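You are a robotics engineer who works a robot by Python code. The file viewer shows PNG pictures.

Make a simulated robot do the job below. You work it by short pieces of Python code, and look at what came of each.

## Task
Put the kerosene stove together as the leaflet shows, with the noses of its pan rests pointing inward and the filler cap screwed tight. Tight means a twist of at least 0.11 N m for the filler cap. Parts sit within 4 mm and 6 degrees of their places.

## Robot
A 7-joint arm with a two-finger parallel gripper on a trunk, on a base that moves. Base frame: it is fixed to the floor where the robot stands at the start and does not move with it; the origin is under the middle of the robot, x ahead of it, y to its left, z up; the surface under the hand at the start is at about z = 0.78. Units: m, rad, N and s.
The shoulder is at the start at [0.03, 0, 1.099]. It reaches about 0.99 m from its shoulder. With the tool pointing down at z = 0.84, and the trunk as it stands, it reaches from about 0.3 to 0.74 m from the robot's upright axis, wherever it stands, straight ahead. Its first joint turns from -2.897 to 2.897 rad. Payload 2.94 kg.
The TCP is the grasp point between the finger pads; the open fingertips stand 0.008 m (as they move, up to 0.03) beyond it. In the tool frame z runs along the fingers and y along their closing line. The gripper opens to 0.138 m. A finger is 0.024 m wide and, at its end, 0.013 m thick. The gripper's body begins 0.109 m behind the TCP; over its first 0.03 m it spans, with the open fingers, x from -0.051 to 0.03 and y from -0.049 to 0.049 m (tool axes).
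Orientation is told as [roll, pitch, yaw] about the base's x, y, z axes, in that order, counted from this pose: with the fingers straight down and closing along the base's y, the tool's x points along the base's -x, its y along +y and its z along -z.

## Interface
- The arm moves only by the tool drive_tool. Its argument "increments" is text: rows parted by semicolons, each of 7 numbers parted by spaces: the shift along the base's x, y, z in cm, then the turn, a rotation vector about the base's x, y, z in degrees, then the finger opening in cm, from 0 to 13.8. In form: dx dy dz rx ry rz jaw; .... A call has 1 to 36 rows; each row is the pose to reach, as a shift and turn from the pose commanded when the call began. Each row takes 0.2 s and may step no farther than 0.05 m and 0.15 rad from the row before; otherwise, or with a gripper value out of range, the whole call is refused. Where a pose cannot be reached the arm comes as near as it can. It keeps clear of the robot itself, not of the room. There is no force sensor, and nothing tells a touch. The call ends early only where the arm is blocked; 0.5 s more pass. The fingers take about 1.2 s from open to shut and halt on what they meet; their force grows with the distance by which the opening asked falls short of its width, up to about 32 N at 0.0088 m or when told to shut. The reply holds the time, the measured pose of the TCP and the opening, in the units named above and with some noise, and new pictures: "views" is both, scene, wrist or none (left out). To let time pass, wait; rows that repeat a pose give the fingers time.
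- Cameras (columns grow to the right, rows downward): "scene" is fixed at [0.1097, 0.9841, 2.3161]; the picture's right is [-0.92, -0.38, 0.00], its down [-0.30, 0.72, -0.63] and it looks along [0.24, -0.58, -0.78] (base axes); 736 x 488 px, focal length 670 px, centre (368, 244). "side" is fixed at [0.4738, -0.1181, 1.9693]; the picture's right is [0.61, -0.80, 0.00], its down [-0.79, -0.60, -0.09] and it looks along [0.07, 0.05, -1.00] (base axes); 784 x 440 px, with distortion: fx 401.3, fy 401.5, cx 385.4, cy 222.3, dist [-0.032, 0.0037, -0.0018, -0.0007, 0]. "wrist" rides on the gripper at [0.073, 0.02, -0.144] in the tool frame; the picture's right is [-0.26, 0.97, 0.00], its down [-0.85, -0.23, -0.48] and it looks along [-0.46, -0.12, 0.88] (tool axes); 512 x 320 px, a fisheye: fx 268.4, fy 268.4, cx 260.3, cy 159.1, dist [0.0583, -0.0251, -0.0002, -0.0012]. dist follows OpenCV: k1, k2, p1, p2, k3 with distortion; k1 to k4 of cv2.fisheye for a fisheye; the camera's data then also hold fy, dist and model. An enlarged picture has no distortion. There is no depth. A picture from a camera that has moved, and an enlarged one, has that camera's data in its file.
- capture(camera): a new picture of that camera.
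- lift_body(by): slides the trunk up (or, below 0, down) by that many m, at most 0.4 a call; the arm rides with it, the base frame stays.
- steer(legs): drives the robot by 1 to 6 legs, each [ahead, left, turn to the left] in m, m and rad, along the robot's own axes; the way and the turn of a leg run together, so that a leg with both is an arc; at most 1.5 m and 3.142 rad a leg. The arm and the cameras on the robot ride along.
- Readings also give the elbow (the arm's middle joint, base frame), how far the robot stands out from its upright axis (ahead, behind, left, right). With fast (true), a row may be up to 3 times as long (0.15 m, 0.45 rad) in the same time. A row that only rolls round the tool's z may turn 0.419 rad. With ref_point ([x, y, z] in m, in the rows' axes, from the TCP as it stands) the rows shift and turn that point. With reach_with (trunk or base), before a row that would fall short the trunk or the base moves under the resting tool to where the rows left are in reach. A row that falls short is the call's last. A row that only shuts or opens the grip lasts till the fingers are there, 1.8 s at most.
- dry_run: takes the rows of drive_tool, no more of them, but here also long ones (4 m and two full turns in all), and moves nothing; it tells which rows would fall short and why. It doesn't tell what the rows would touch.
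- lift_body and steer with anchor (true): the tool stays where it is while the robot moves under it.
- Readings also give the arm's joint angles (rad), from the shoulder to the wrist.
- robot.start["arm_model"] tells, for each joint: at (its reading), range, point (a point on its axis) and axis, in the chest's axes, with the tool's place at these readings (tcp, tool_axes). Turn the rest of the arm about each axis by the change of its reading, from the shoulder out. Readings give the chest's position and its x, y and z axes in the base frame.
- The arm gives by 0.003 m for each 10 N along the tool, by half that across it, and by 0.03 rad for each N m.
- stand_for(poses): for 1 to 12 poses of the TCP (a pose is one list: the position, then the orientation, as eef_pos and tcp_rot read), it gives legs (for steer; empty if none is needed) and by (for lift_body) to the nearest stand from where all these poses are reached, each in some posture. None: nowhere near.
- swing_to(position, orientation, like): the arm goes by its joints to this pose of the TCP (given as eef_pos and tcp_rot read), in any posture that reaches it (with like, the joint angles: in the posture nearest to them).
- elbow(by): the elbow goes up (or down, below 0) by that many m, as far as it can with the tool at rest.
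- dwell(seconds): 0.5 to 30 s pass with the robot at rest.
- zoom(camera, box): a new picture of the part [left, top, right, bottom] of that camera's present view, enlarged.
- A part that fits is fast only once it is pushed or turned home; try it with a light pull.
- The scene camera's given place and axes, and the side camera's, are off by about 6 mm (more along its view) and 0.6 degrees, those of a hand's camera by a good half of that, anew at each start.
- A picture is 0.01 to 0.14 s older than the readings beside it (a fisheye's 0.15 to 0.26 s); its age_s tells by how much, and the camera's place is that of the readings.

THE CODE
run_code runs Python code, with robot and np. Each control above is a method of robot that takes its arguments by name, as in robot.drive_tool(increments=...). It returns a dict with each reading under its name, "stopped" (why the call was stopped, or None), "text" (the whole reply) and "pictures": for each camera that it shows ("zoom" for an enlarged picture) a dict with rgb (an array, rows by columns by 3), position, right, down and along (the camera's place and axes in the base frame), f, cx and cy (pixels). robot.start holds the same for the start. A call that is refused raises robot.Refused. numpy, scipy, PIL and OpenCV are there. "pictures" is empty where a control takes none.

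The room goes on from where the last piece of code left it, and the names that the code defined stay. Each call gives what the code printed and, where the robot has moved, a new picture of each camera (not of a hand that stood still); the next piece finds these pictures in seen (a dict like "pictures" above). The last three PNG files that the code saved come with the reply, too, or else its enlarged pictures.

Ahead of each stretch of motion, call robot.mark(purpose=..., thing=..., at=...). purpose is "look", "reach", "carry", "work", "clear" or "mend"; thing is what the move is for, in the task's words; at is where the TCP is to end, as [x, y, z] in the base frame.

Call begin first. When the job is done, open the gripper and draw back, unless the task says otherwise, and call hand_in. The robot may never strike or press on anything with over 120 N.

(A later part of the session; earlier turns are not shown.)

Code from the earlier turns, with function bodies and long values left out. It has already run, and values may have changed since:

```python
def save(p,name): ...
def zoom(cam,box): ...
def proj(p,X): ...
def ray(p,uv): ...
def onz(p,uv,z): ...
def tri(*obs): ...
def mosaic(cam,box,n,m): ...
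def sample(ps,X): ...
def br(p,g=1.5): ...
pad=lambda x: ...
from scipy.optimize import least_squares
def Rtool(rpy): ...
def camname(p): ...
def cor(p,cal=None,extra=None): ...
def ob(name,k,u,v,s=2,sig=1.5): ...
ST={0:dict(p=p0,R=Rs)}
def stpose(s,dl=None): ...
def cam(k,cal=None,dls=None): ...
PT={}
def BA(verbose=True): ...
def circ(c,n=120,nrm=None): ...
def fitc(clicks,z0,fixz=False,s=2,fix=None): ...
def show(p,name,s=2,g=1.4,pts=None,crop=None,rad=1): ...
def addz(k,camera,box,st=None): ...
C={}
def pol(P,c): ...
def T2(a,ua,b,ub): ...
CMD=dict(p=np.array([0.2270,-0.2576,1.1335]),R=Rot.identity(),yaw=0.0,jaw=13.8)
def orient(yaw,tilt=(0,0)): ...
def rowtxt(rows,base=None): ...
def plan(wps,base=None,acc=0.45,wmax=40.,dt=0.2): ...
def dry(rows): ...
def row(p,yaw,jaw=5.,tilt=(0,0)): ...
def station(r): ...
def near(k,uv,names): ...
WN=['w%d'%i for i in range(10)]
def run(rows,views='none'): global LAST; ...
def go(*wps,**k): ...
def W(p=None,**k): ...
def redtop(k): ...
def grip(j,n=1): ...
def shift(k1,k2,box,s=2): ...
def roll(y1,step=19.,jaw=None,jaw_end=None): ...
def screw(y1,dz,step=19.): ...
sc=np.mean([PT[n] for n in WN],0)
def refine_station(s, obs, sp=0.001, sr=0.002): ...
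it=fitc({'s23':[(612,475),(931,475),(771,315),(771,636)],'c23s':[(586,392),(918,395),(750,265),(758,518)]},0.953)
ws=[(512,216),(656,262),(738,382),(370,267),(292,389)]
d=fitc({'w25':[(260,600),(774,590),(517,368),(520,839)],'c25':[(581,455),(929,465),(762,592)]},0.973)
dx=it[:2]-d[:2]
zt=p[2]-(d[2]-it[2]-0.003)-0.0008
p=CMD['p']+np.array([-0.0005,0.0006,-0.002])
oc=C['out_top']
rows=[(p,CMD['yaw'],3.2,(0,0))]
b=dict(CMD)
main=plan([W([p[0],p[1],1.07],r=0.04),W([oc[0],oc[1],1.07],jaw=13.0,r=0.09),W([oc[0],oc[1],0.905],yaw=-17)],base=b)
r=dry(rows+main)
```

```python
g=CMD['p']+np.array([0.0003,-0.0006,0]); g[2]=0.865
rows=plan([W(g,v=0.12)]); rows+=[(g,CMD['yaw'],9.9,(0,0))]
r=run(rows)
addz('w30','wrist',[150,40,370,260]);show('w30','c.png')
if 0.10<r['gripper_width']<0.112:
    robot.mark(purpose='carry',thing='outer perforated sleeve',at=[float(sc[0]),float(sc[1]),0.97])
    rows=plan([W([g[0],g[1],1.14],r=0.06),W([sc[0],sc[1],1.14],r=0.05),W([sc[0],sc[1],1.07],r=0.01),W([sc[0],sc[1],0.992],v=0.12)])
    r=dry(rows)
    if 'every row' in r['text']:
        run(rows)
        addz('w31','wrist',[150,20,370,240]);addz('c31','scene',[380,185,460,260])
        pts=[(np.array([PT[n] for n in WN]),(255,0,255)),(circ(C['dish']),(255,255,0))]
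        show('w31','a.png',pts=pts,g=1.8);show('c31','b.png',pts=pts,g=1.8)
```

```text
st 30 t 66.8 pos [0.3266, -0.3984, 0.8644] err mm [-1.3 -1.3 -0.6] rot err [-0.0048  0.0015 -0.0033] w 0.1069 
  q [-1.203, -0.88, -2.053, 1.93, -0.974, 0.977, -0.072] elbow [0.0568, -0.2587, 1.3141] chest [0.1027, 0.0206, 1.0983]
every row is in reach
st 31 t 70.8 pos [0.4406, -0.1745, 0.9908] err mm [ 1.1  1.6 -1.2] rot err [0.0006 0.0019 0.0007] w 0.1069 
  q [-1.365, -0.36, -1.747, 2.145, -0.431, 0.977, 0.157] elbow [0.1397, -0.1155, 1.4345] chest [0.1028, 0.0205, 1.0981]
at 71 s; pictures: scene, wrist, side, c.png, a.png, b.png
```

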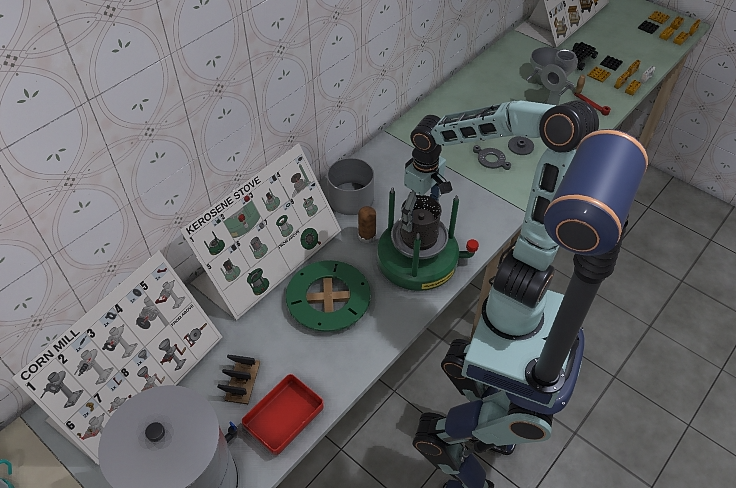

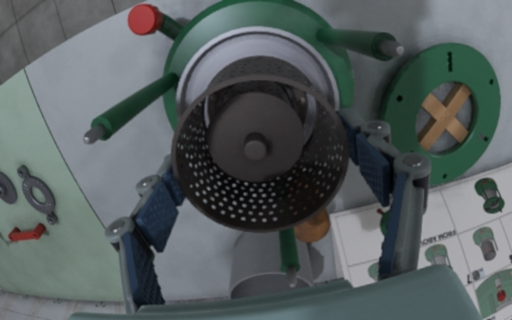

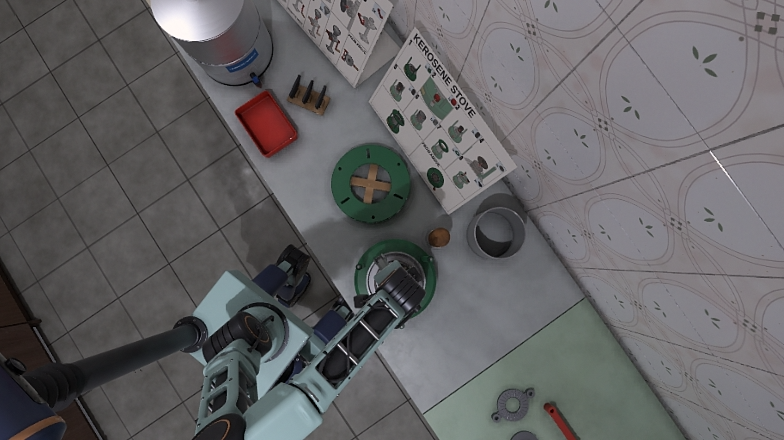

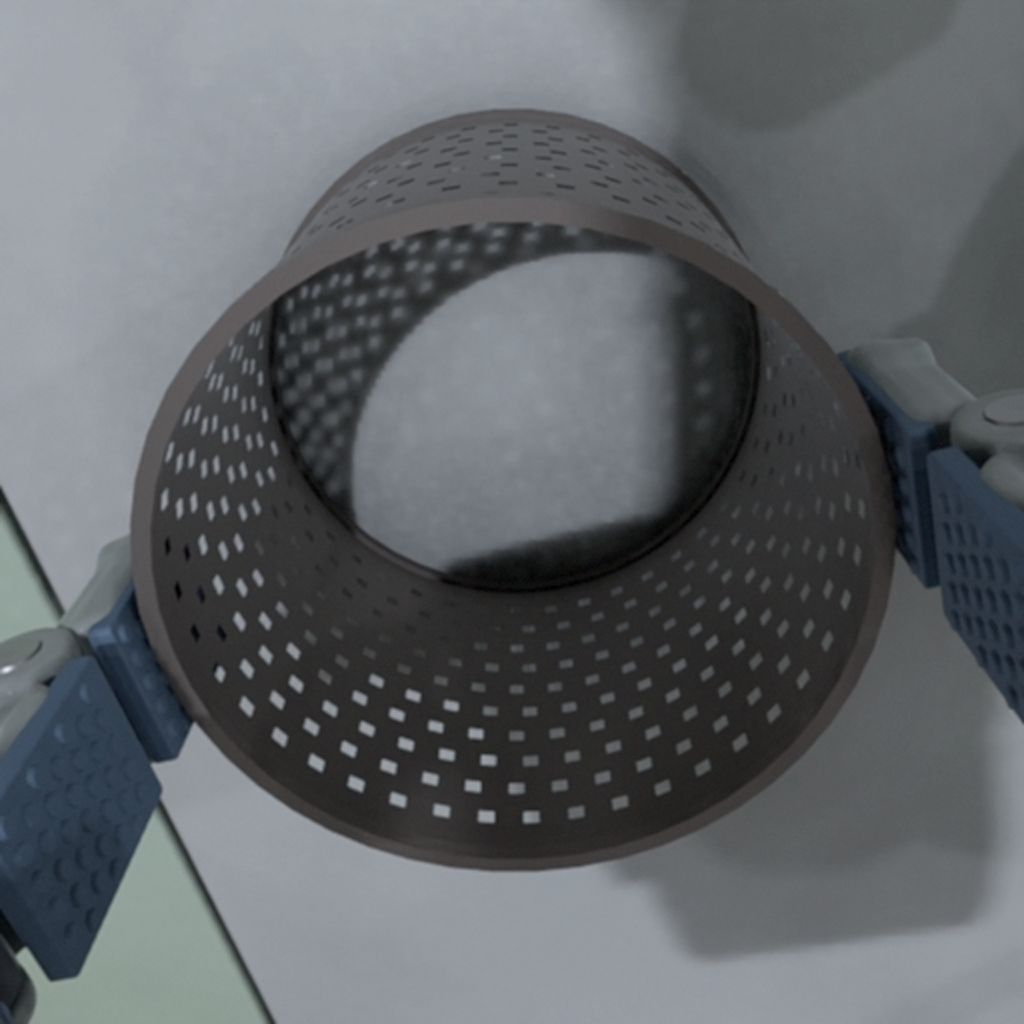

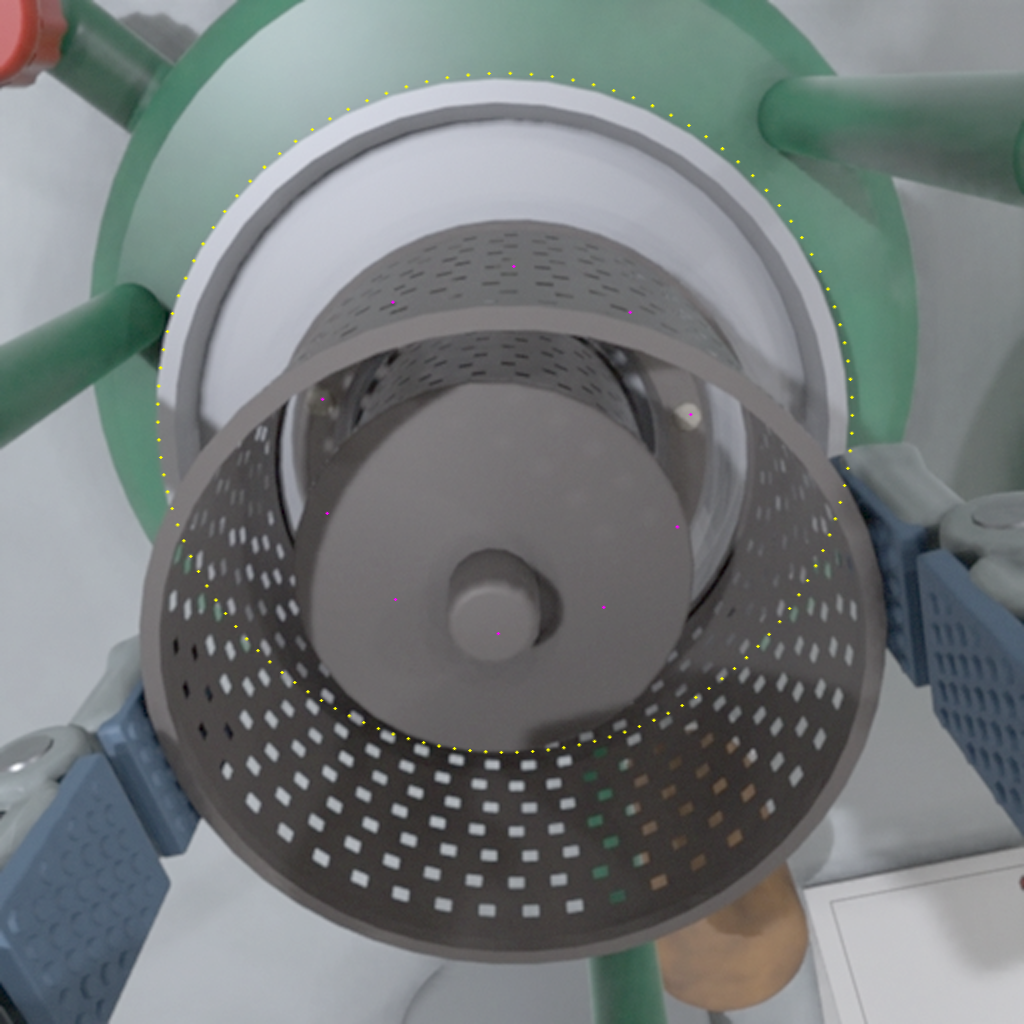

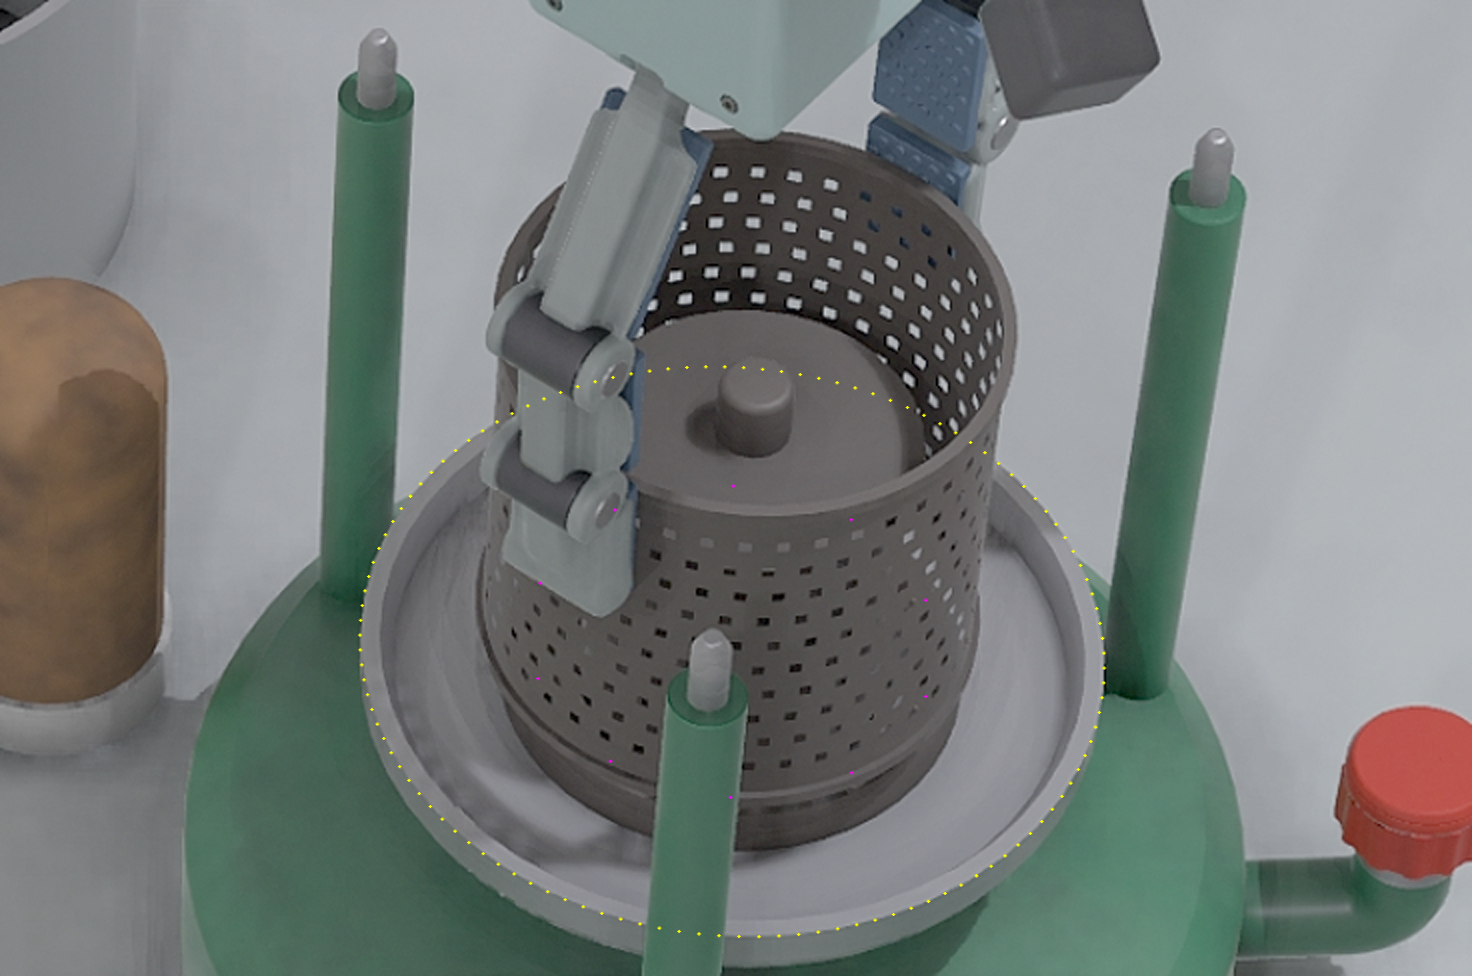

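```python
def refine2(s,pobs=(),cobs=(),sp=.001,sr=.002):
    def f(d):
        r=[d[:3]/sr,d[3:]/sp]
        for X,k,uv,sg in pobs: r.append((proj(cam(k,None,{s:d}),X)*2-np.array(uv))/sg)
        for c,k,uvs,sg in cobs:
            cm=cam(k,None,{s:d})
            r.append(np.array([np.hypot(*(onz(cm,np.array(a)/2,c[2])[:2]-c[:2]))-c[3] for a in uvs])/sg)
        return np.concatenate(r)
    o=least_squares(f,np.zeros(6),x_scale=1e-3); ST[s]['d']=o.x; print('station',s,o.x,'res',np.round(o.fun[6:],1)); return o.x
refine2(31,[(PT[near('w31',(687,416),WN)],'w31',(687,416),2),(PT[near('w31',(320,403),WN)],'w31',(320,403),3)],[(np.array([*sc[:2],0.8922,0.0789]),'w31',[(503,78),(161,410),(847,400)],.0003)])
top=fitc({'w31':[(140,630),(887,620),(513,963),(515,305)],'c31':[(1017,325),(495,305),(770,516)]},0.996)
bot=fitc({'w31':[(517,219),(380,267),(655,267)],'c31':[(477,600),(770,800),(981,630)]},0.905)
P,R=stpose(31); print(P,R.T@(top[:3]-P),R.T@(bot[:3]-P))
pts=[(circ(top),(255,255,0)),(circ(bot),(0,255,255))]
show('w31','a.png',pts=pts,g=1.8);show('c31','b.png',pts=pts,g=1.8)
```

```text
station 31 [ 0.0002  0.0002 -0.0003 -0.0003  0.0006  0.001 ] res [ 0.7  0.   0.7 -0.7  0.3 -1.  -0.3]
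[ 0.4402 -0.1736  0.9983  0.0535] rms mm 0.28
[ 0.4403 -0.1734  0.9074  0.0532] rms mm 0.44
[ 0.4403 -0.1739  0.9918] [ 0.0002  0.0002 -0.0065] [-0.0001  0.0004  0.0845]
at 71 s; pictures: a.png, b.png
```

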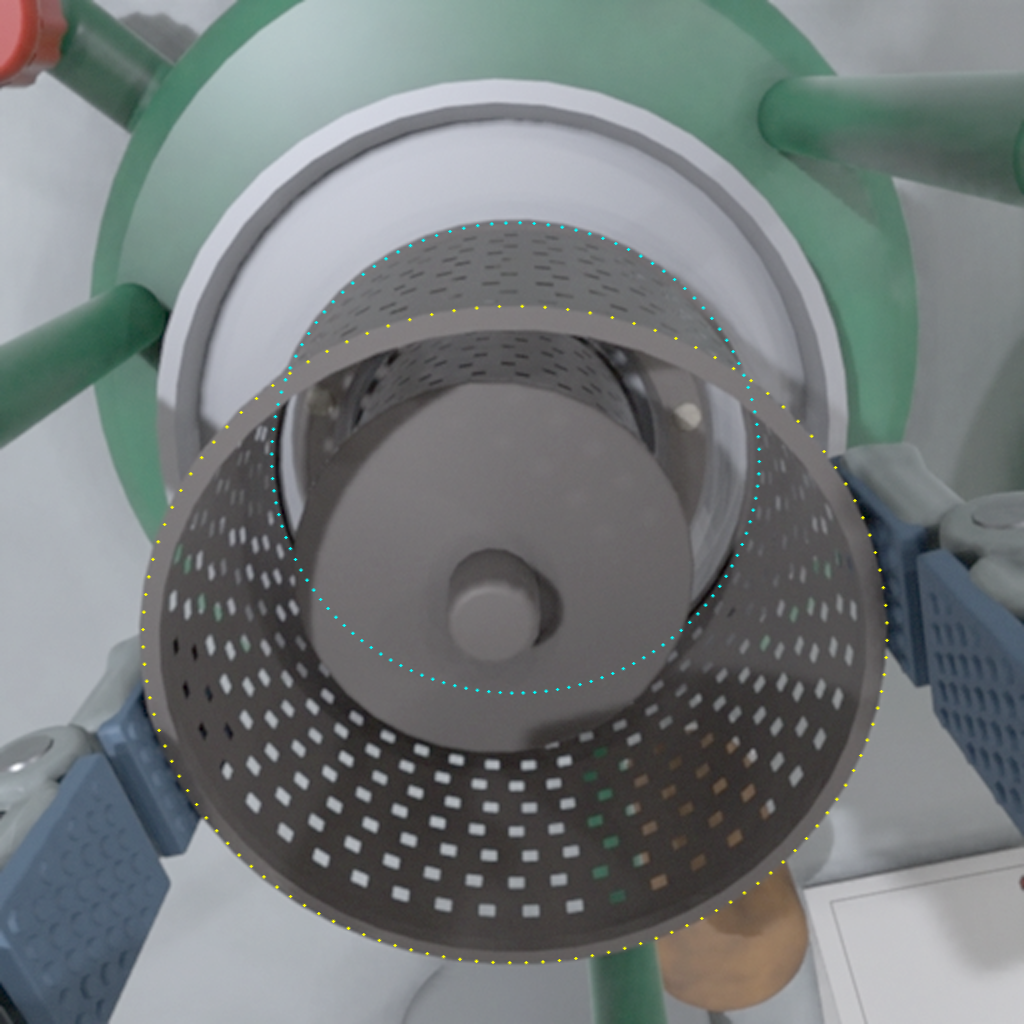

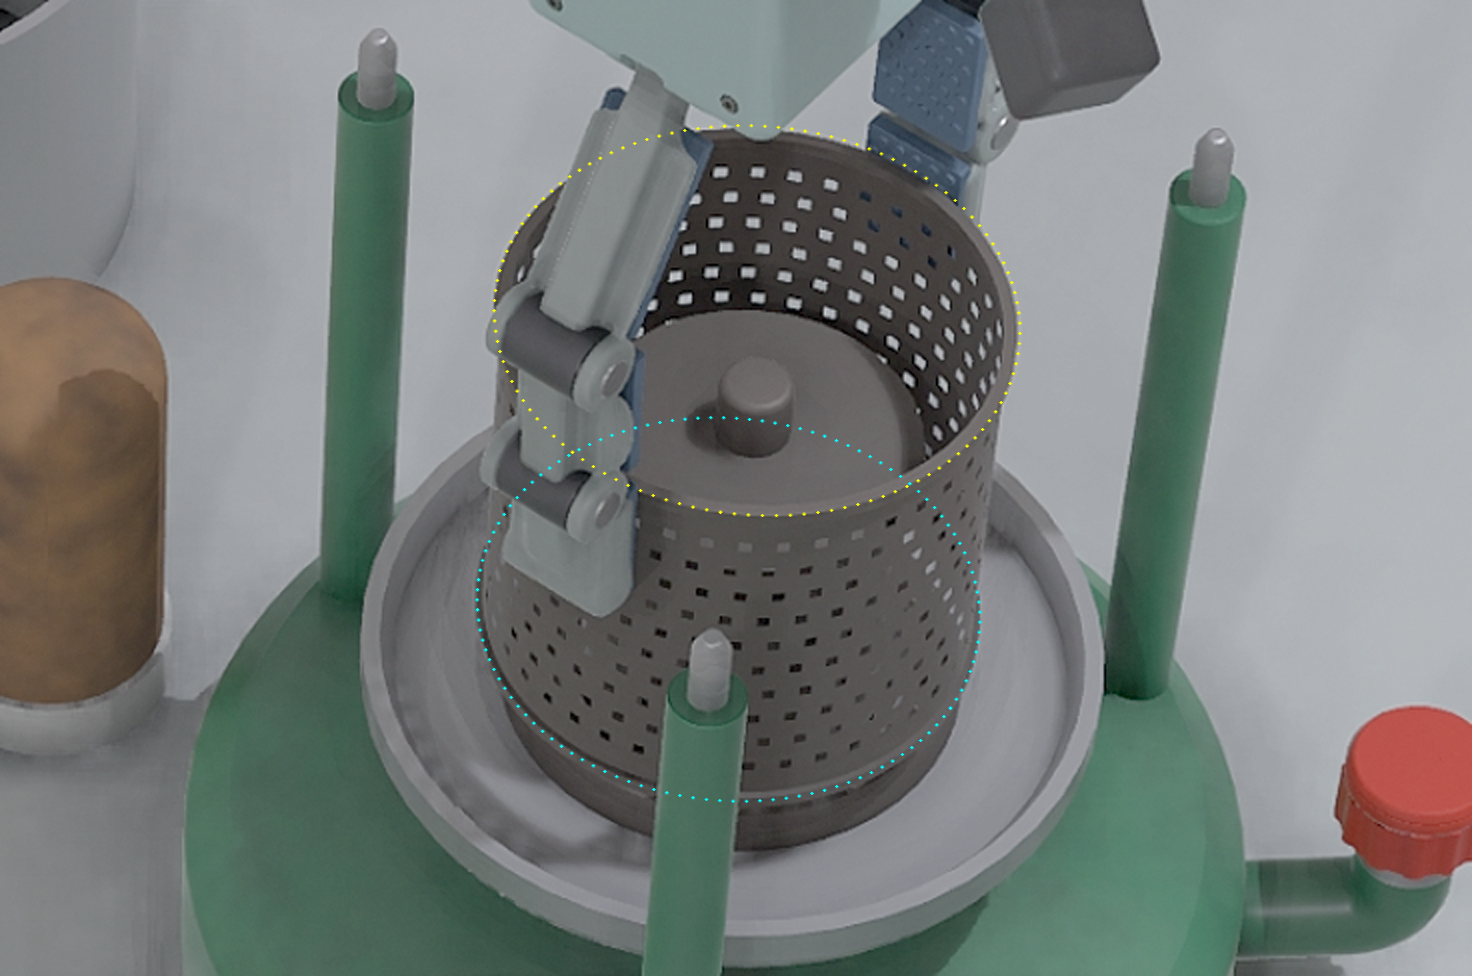

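```python
p=CMD['p']+np.array([-0.0008,-0.0022,0])
go(W([p[0],p[1],0.987],v=0.04,r=0.003),W([p[0],p[1],0.9677],v=0.035))
addz('w32','wrist',[150,20,370,240]);addz('c32','scene',[380,185,460,260])
pts=[(circ([*sc[:2],0.8835+0.0915,0.0533]),(255,255,0)),(circ([*sc[:2],0.8835,0.0533]),(0,255,255))]
show('w32','a.png',pts=pts,g=1.8);show('c32','b.png',pts=pts,g=1.8)
```

```text
st 32 t 72.0 pos [0.4387, -0.1771, 0.9689] err mm [0.  1.2 1.2] rot err [-0.0038  0.0012 -0.0033] w 0.1069 
  q [-1.429, -0.396, -1.822, 2.175, -0.492, 0.925, 0.197] elbow [0.1439, -0.1305, 1.4278] chest [0.1026, 0.0208, 1.0981]
at 72 s; pictures: scene, wrist, side, a.png, b.png
```

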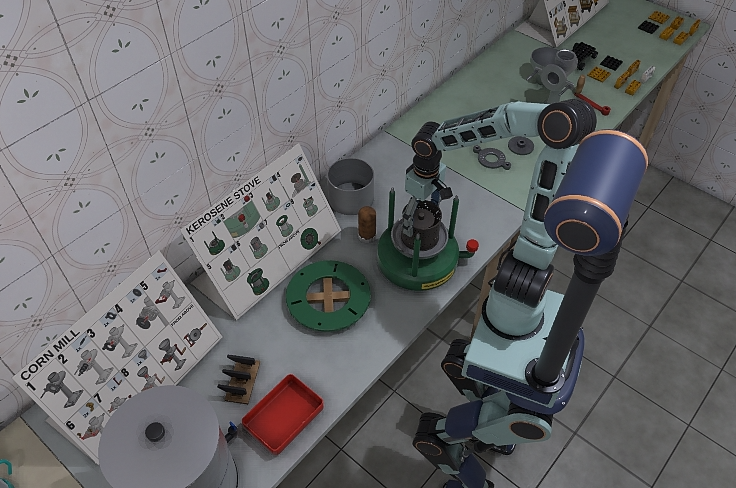

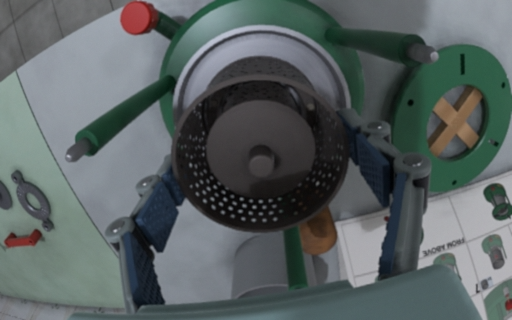

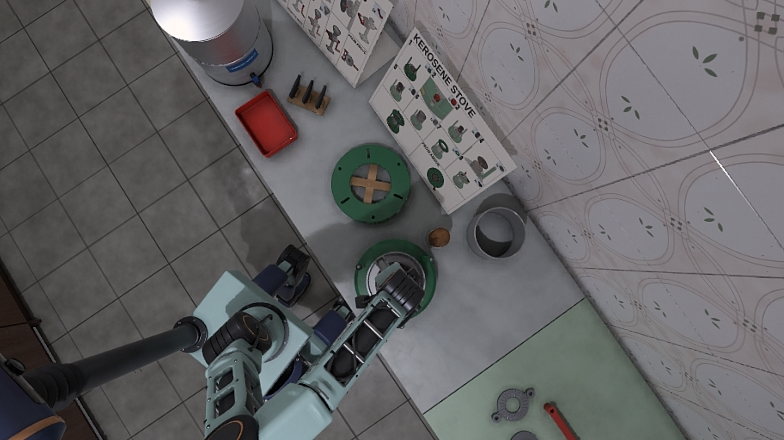

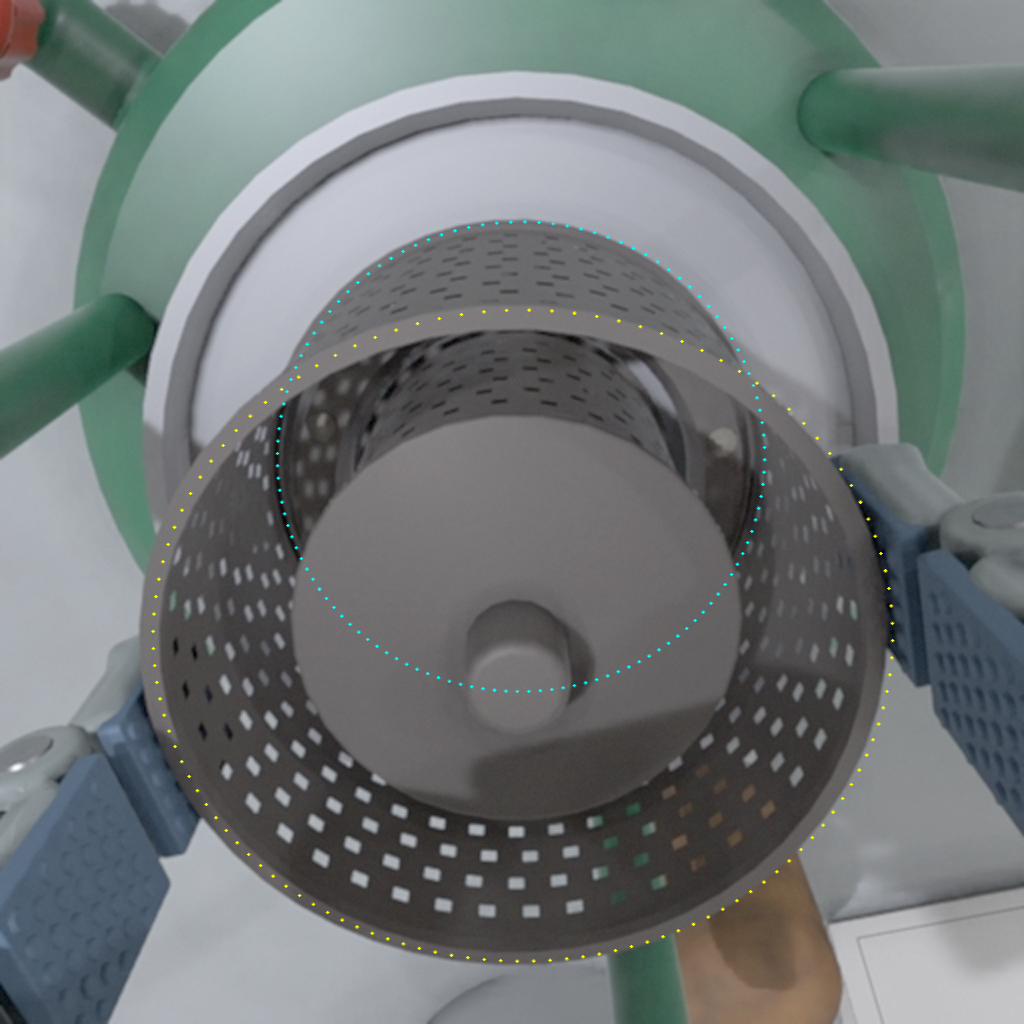

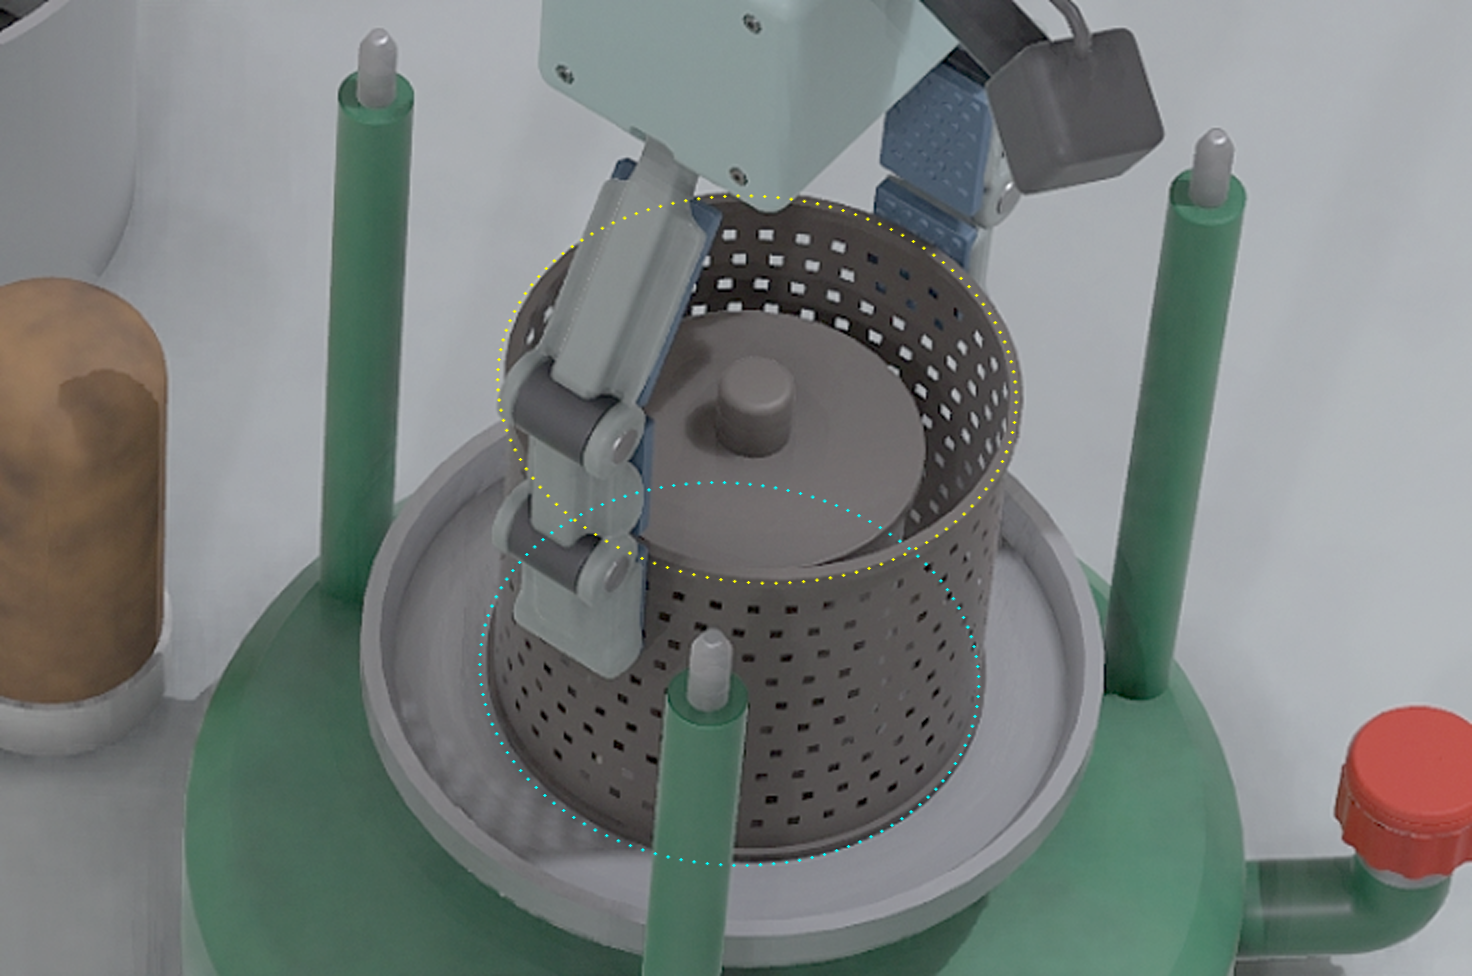

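```python
robot.mark(purpose='clear',thing='outer perforated sleeve',at=[0.439,-0.177,1.06])
dc=C['dr_top']; th=np.radians(163.4); u=np.array([np.cos(th),np.sin(th)]); gp=dc[:2]+0.0690*u; print(gp)
p=CMD['p'].copy()
rows=[(p,CMD['yaw'],12.6,(0,0))]
b=dict(CMD);b['jaw']=12.6
main=plan([W([p[0],p[1],1.03],r=0.01),W([p[0]+0.01,p[1]-0.01,1.075],yaw=-8,r=0.04),W([gp[0],gp[1],1.07],yaw=50,jaw=2.4,r=0.09),W([gp[0],gp[1],0.93],yaw=73.4)],base=b)
print(len(main)); r=dry(rows+main)
if 'every row' in r['text']:
    run(rows)
    robot.mark(purpose='reach',thing='drum',at=[float(gp[0]),float(gp[1]),0.90])
    run(main)
    addz('w34','wrist',[90,40,330,280]);addz('c34','scene',[315,140,405,220]);addz('s34','side',[355,242,440,318])
    pts=[(circ(dc,200),(255,255,0))]
    show('w34','a.png',pts=pts);show('c34','b.png',pts=pts);show('s34','c.png',pts=[(circ([*sc[:2],0.975,0.0533]),(255,255,0))])
```

```text
[ 0.6473 -0.3032]
15
every row is in reach
st 33 t 72.7 pos [0.438, -0.1776, 0.9671] err mm [-0.7  0.7 -0.6] rot err [-0.0038  0.0012 -0.0033] w 0.1262 
  q [-1.431, -0.398, -1.826, 2.176, -0.494, 0.923, 0.199] elbow [0.1453, -0.13, 1.426] chest [0.1027, 0.0206, 1.098]
st 34 t 76.0 pos [0.6503, -0.3053, 0.9287] err mm [ 3.  -2.1 -1.3] rot err [0.0003 0.001  0.0019] w 0.0244 
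  q [-2.005, -1.14, -1.923, 1.23, -1.04, 1.417, -1.307] elbow [0.3021, -0.2685, 1.2385] chest [0.1027, 0.0206, 1.0981]
at 76 s; pictures: scene, wrist, side, a.png, b.png, c.png
```

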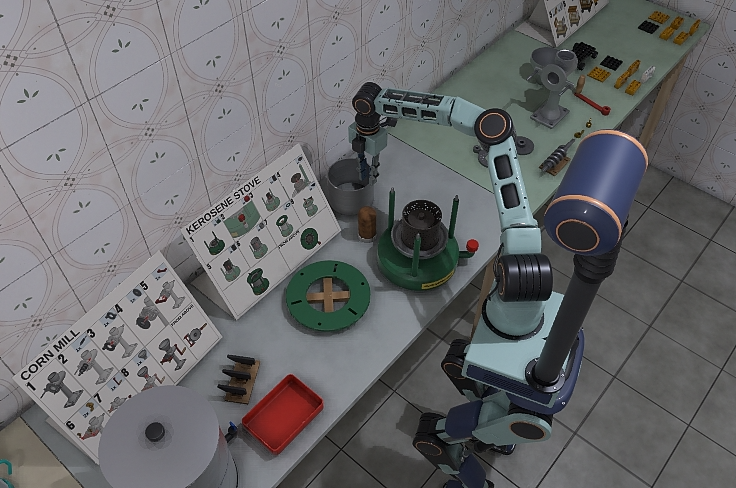

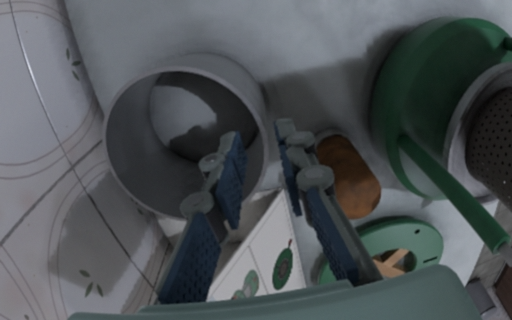

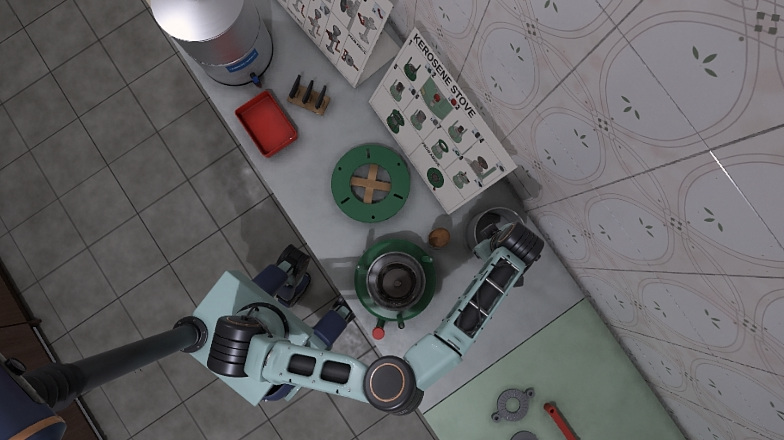

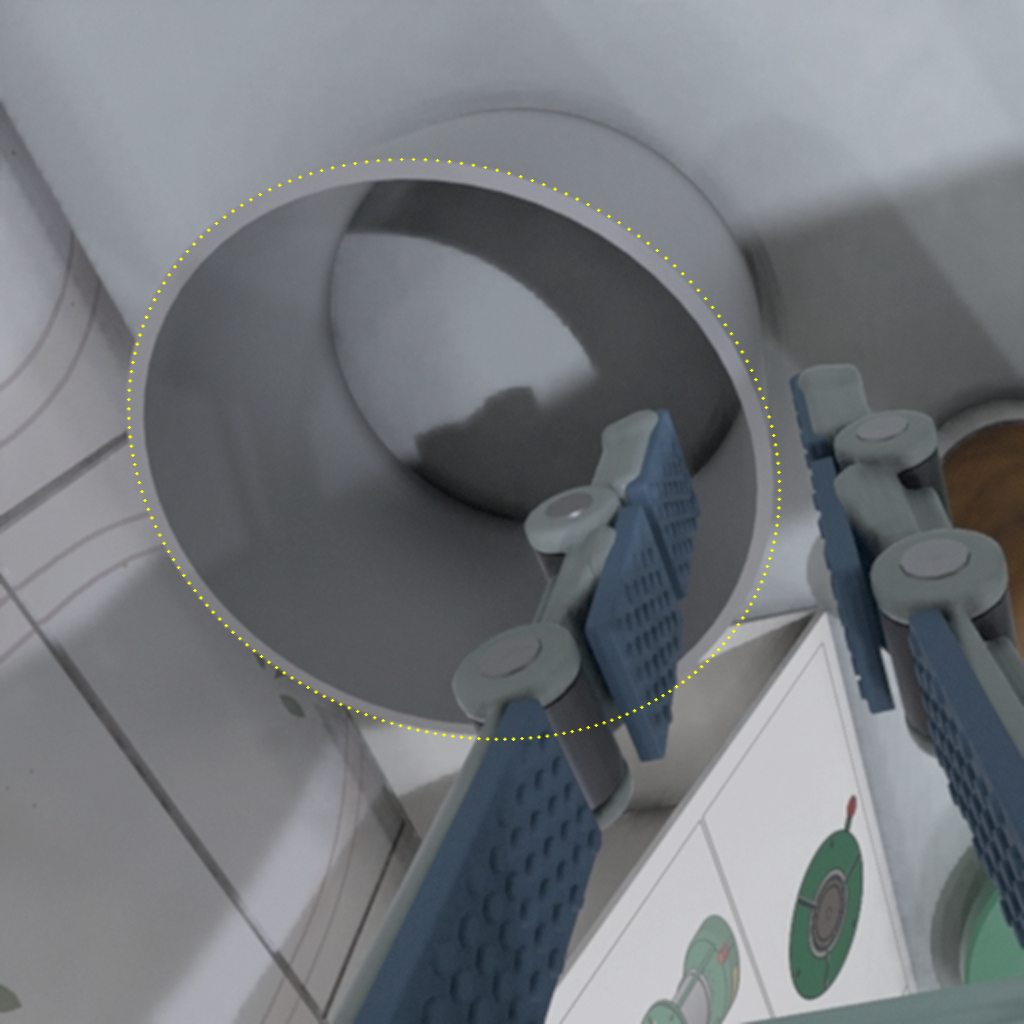

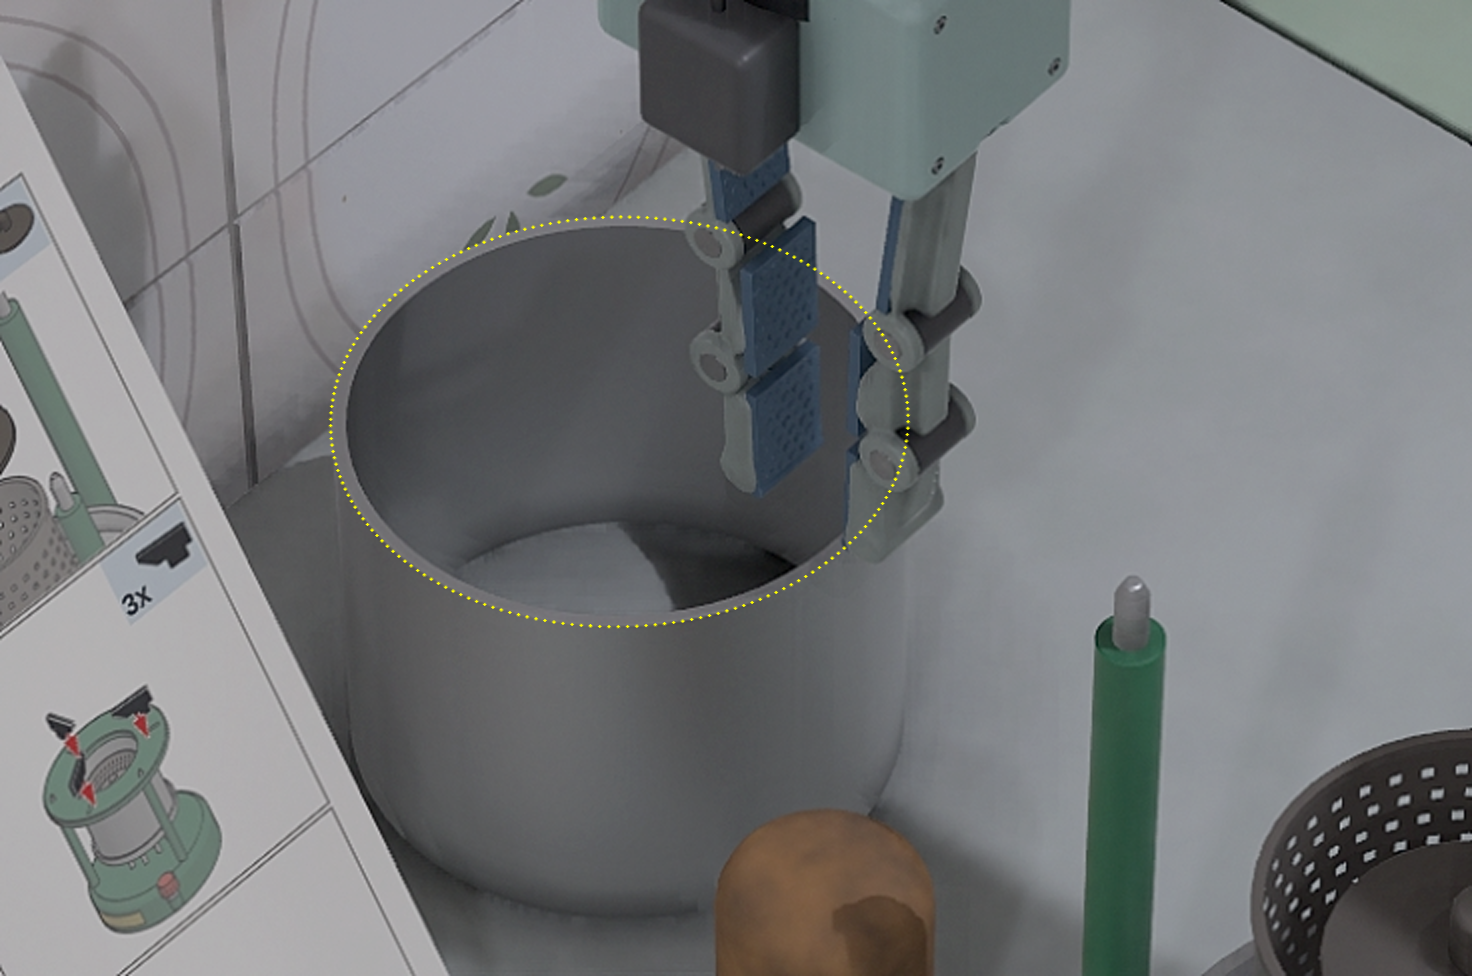

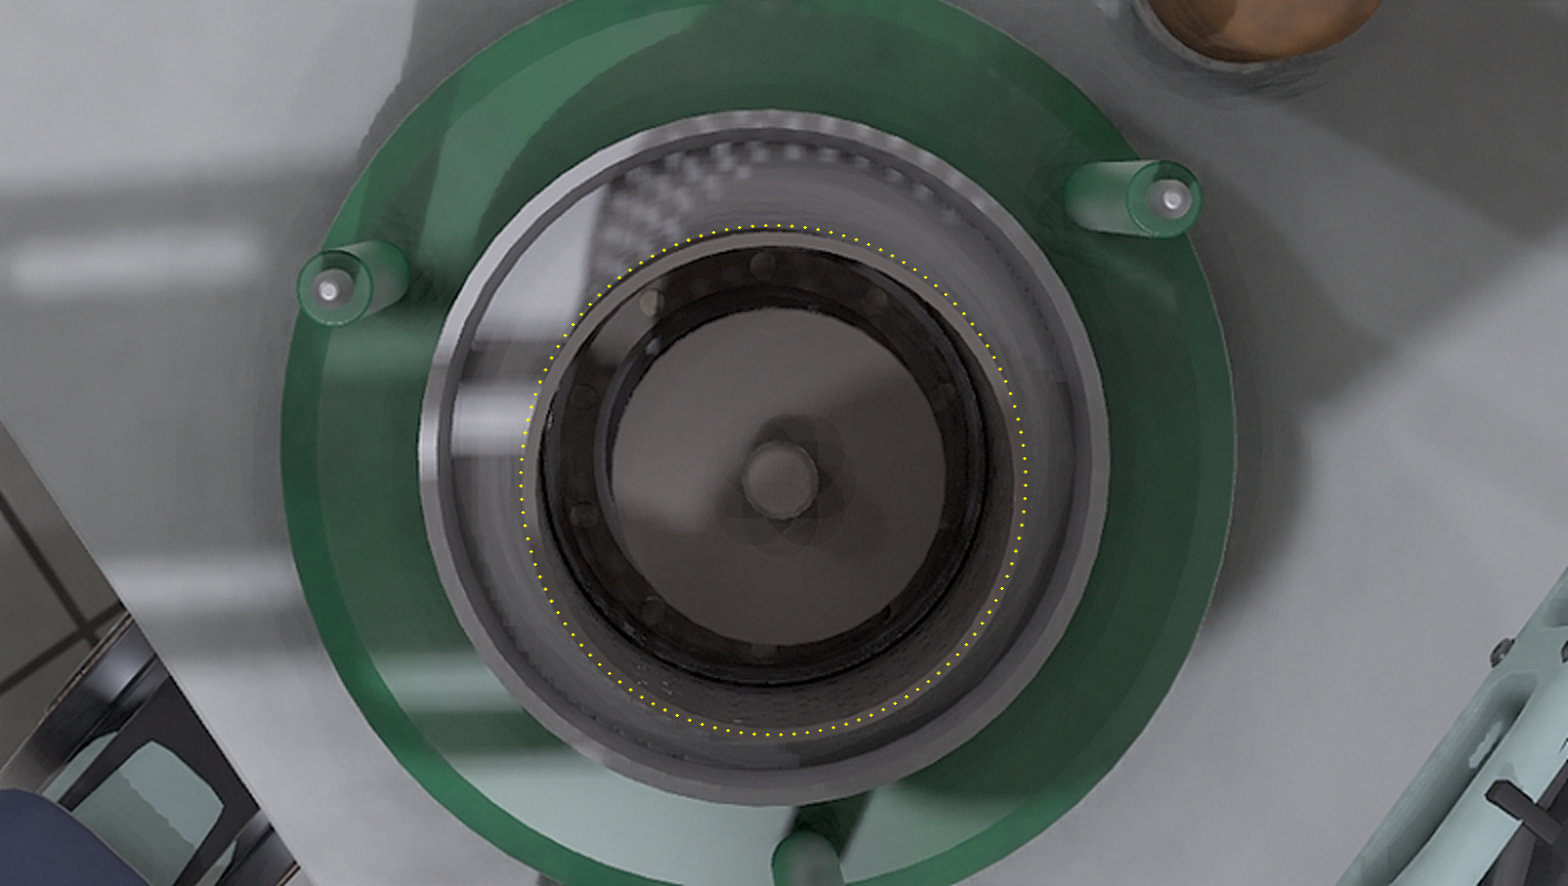

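```python
P,R=stpose(34)
for a,b in [((664,411),(821,441)),((699,521),(760,495))]:
    X=T2('w34',a,'c34',b); print(R.T@(X-P))
g=CMD['p']+np.array([-0.0026,0.0016,0]); g[2]=0.8998
rows=plan([W([g[0],g[1],0.92],r=0.005,v=0.08),W(g,v=0.08)]); rows+=[(g,CMD['yaw'],0.0,(0,0))]
r=run(rows)
addz('w35','wrist',[90,40,330,280]);addz('c35','scene',[315,140,405,220])
show('w35','a.png',pts=pts);show('c35','b.png',pts=pts)
```

```text
[ 0.6589 -0.3207  0.9016] [0.0002 0.0002]
[ 0.0123 -0.0126  0.0271]
[ 0.6654 -0.297   0.9029] [0.0008 0.0008]
[-0.0122 -0.0122  0.0258]
st 35 t 77.7 pos [0.6447, -0.3028, 0.898] err mm [ 0.  -1.2 -1.8] rot err [ 0.001  -0.0003 -0.0031] w 0.0044 
  q [-1.993, -1.168, -1.944, 1.283, -1.068, 1.361, -1.278] elbow [0.2981, -0.2734, 1.2287] chest [0.1027, 0.0205, 1.098]
at 78 s; pictures: scene, wrist, side, a.png, b.png
```

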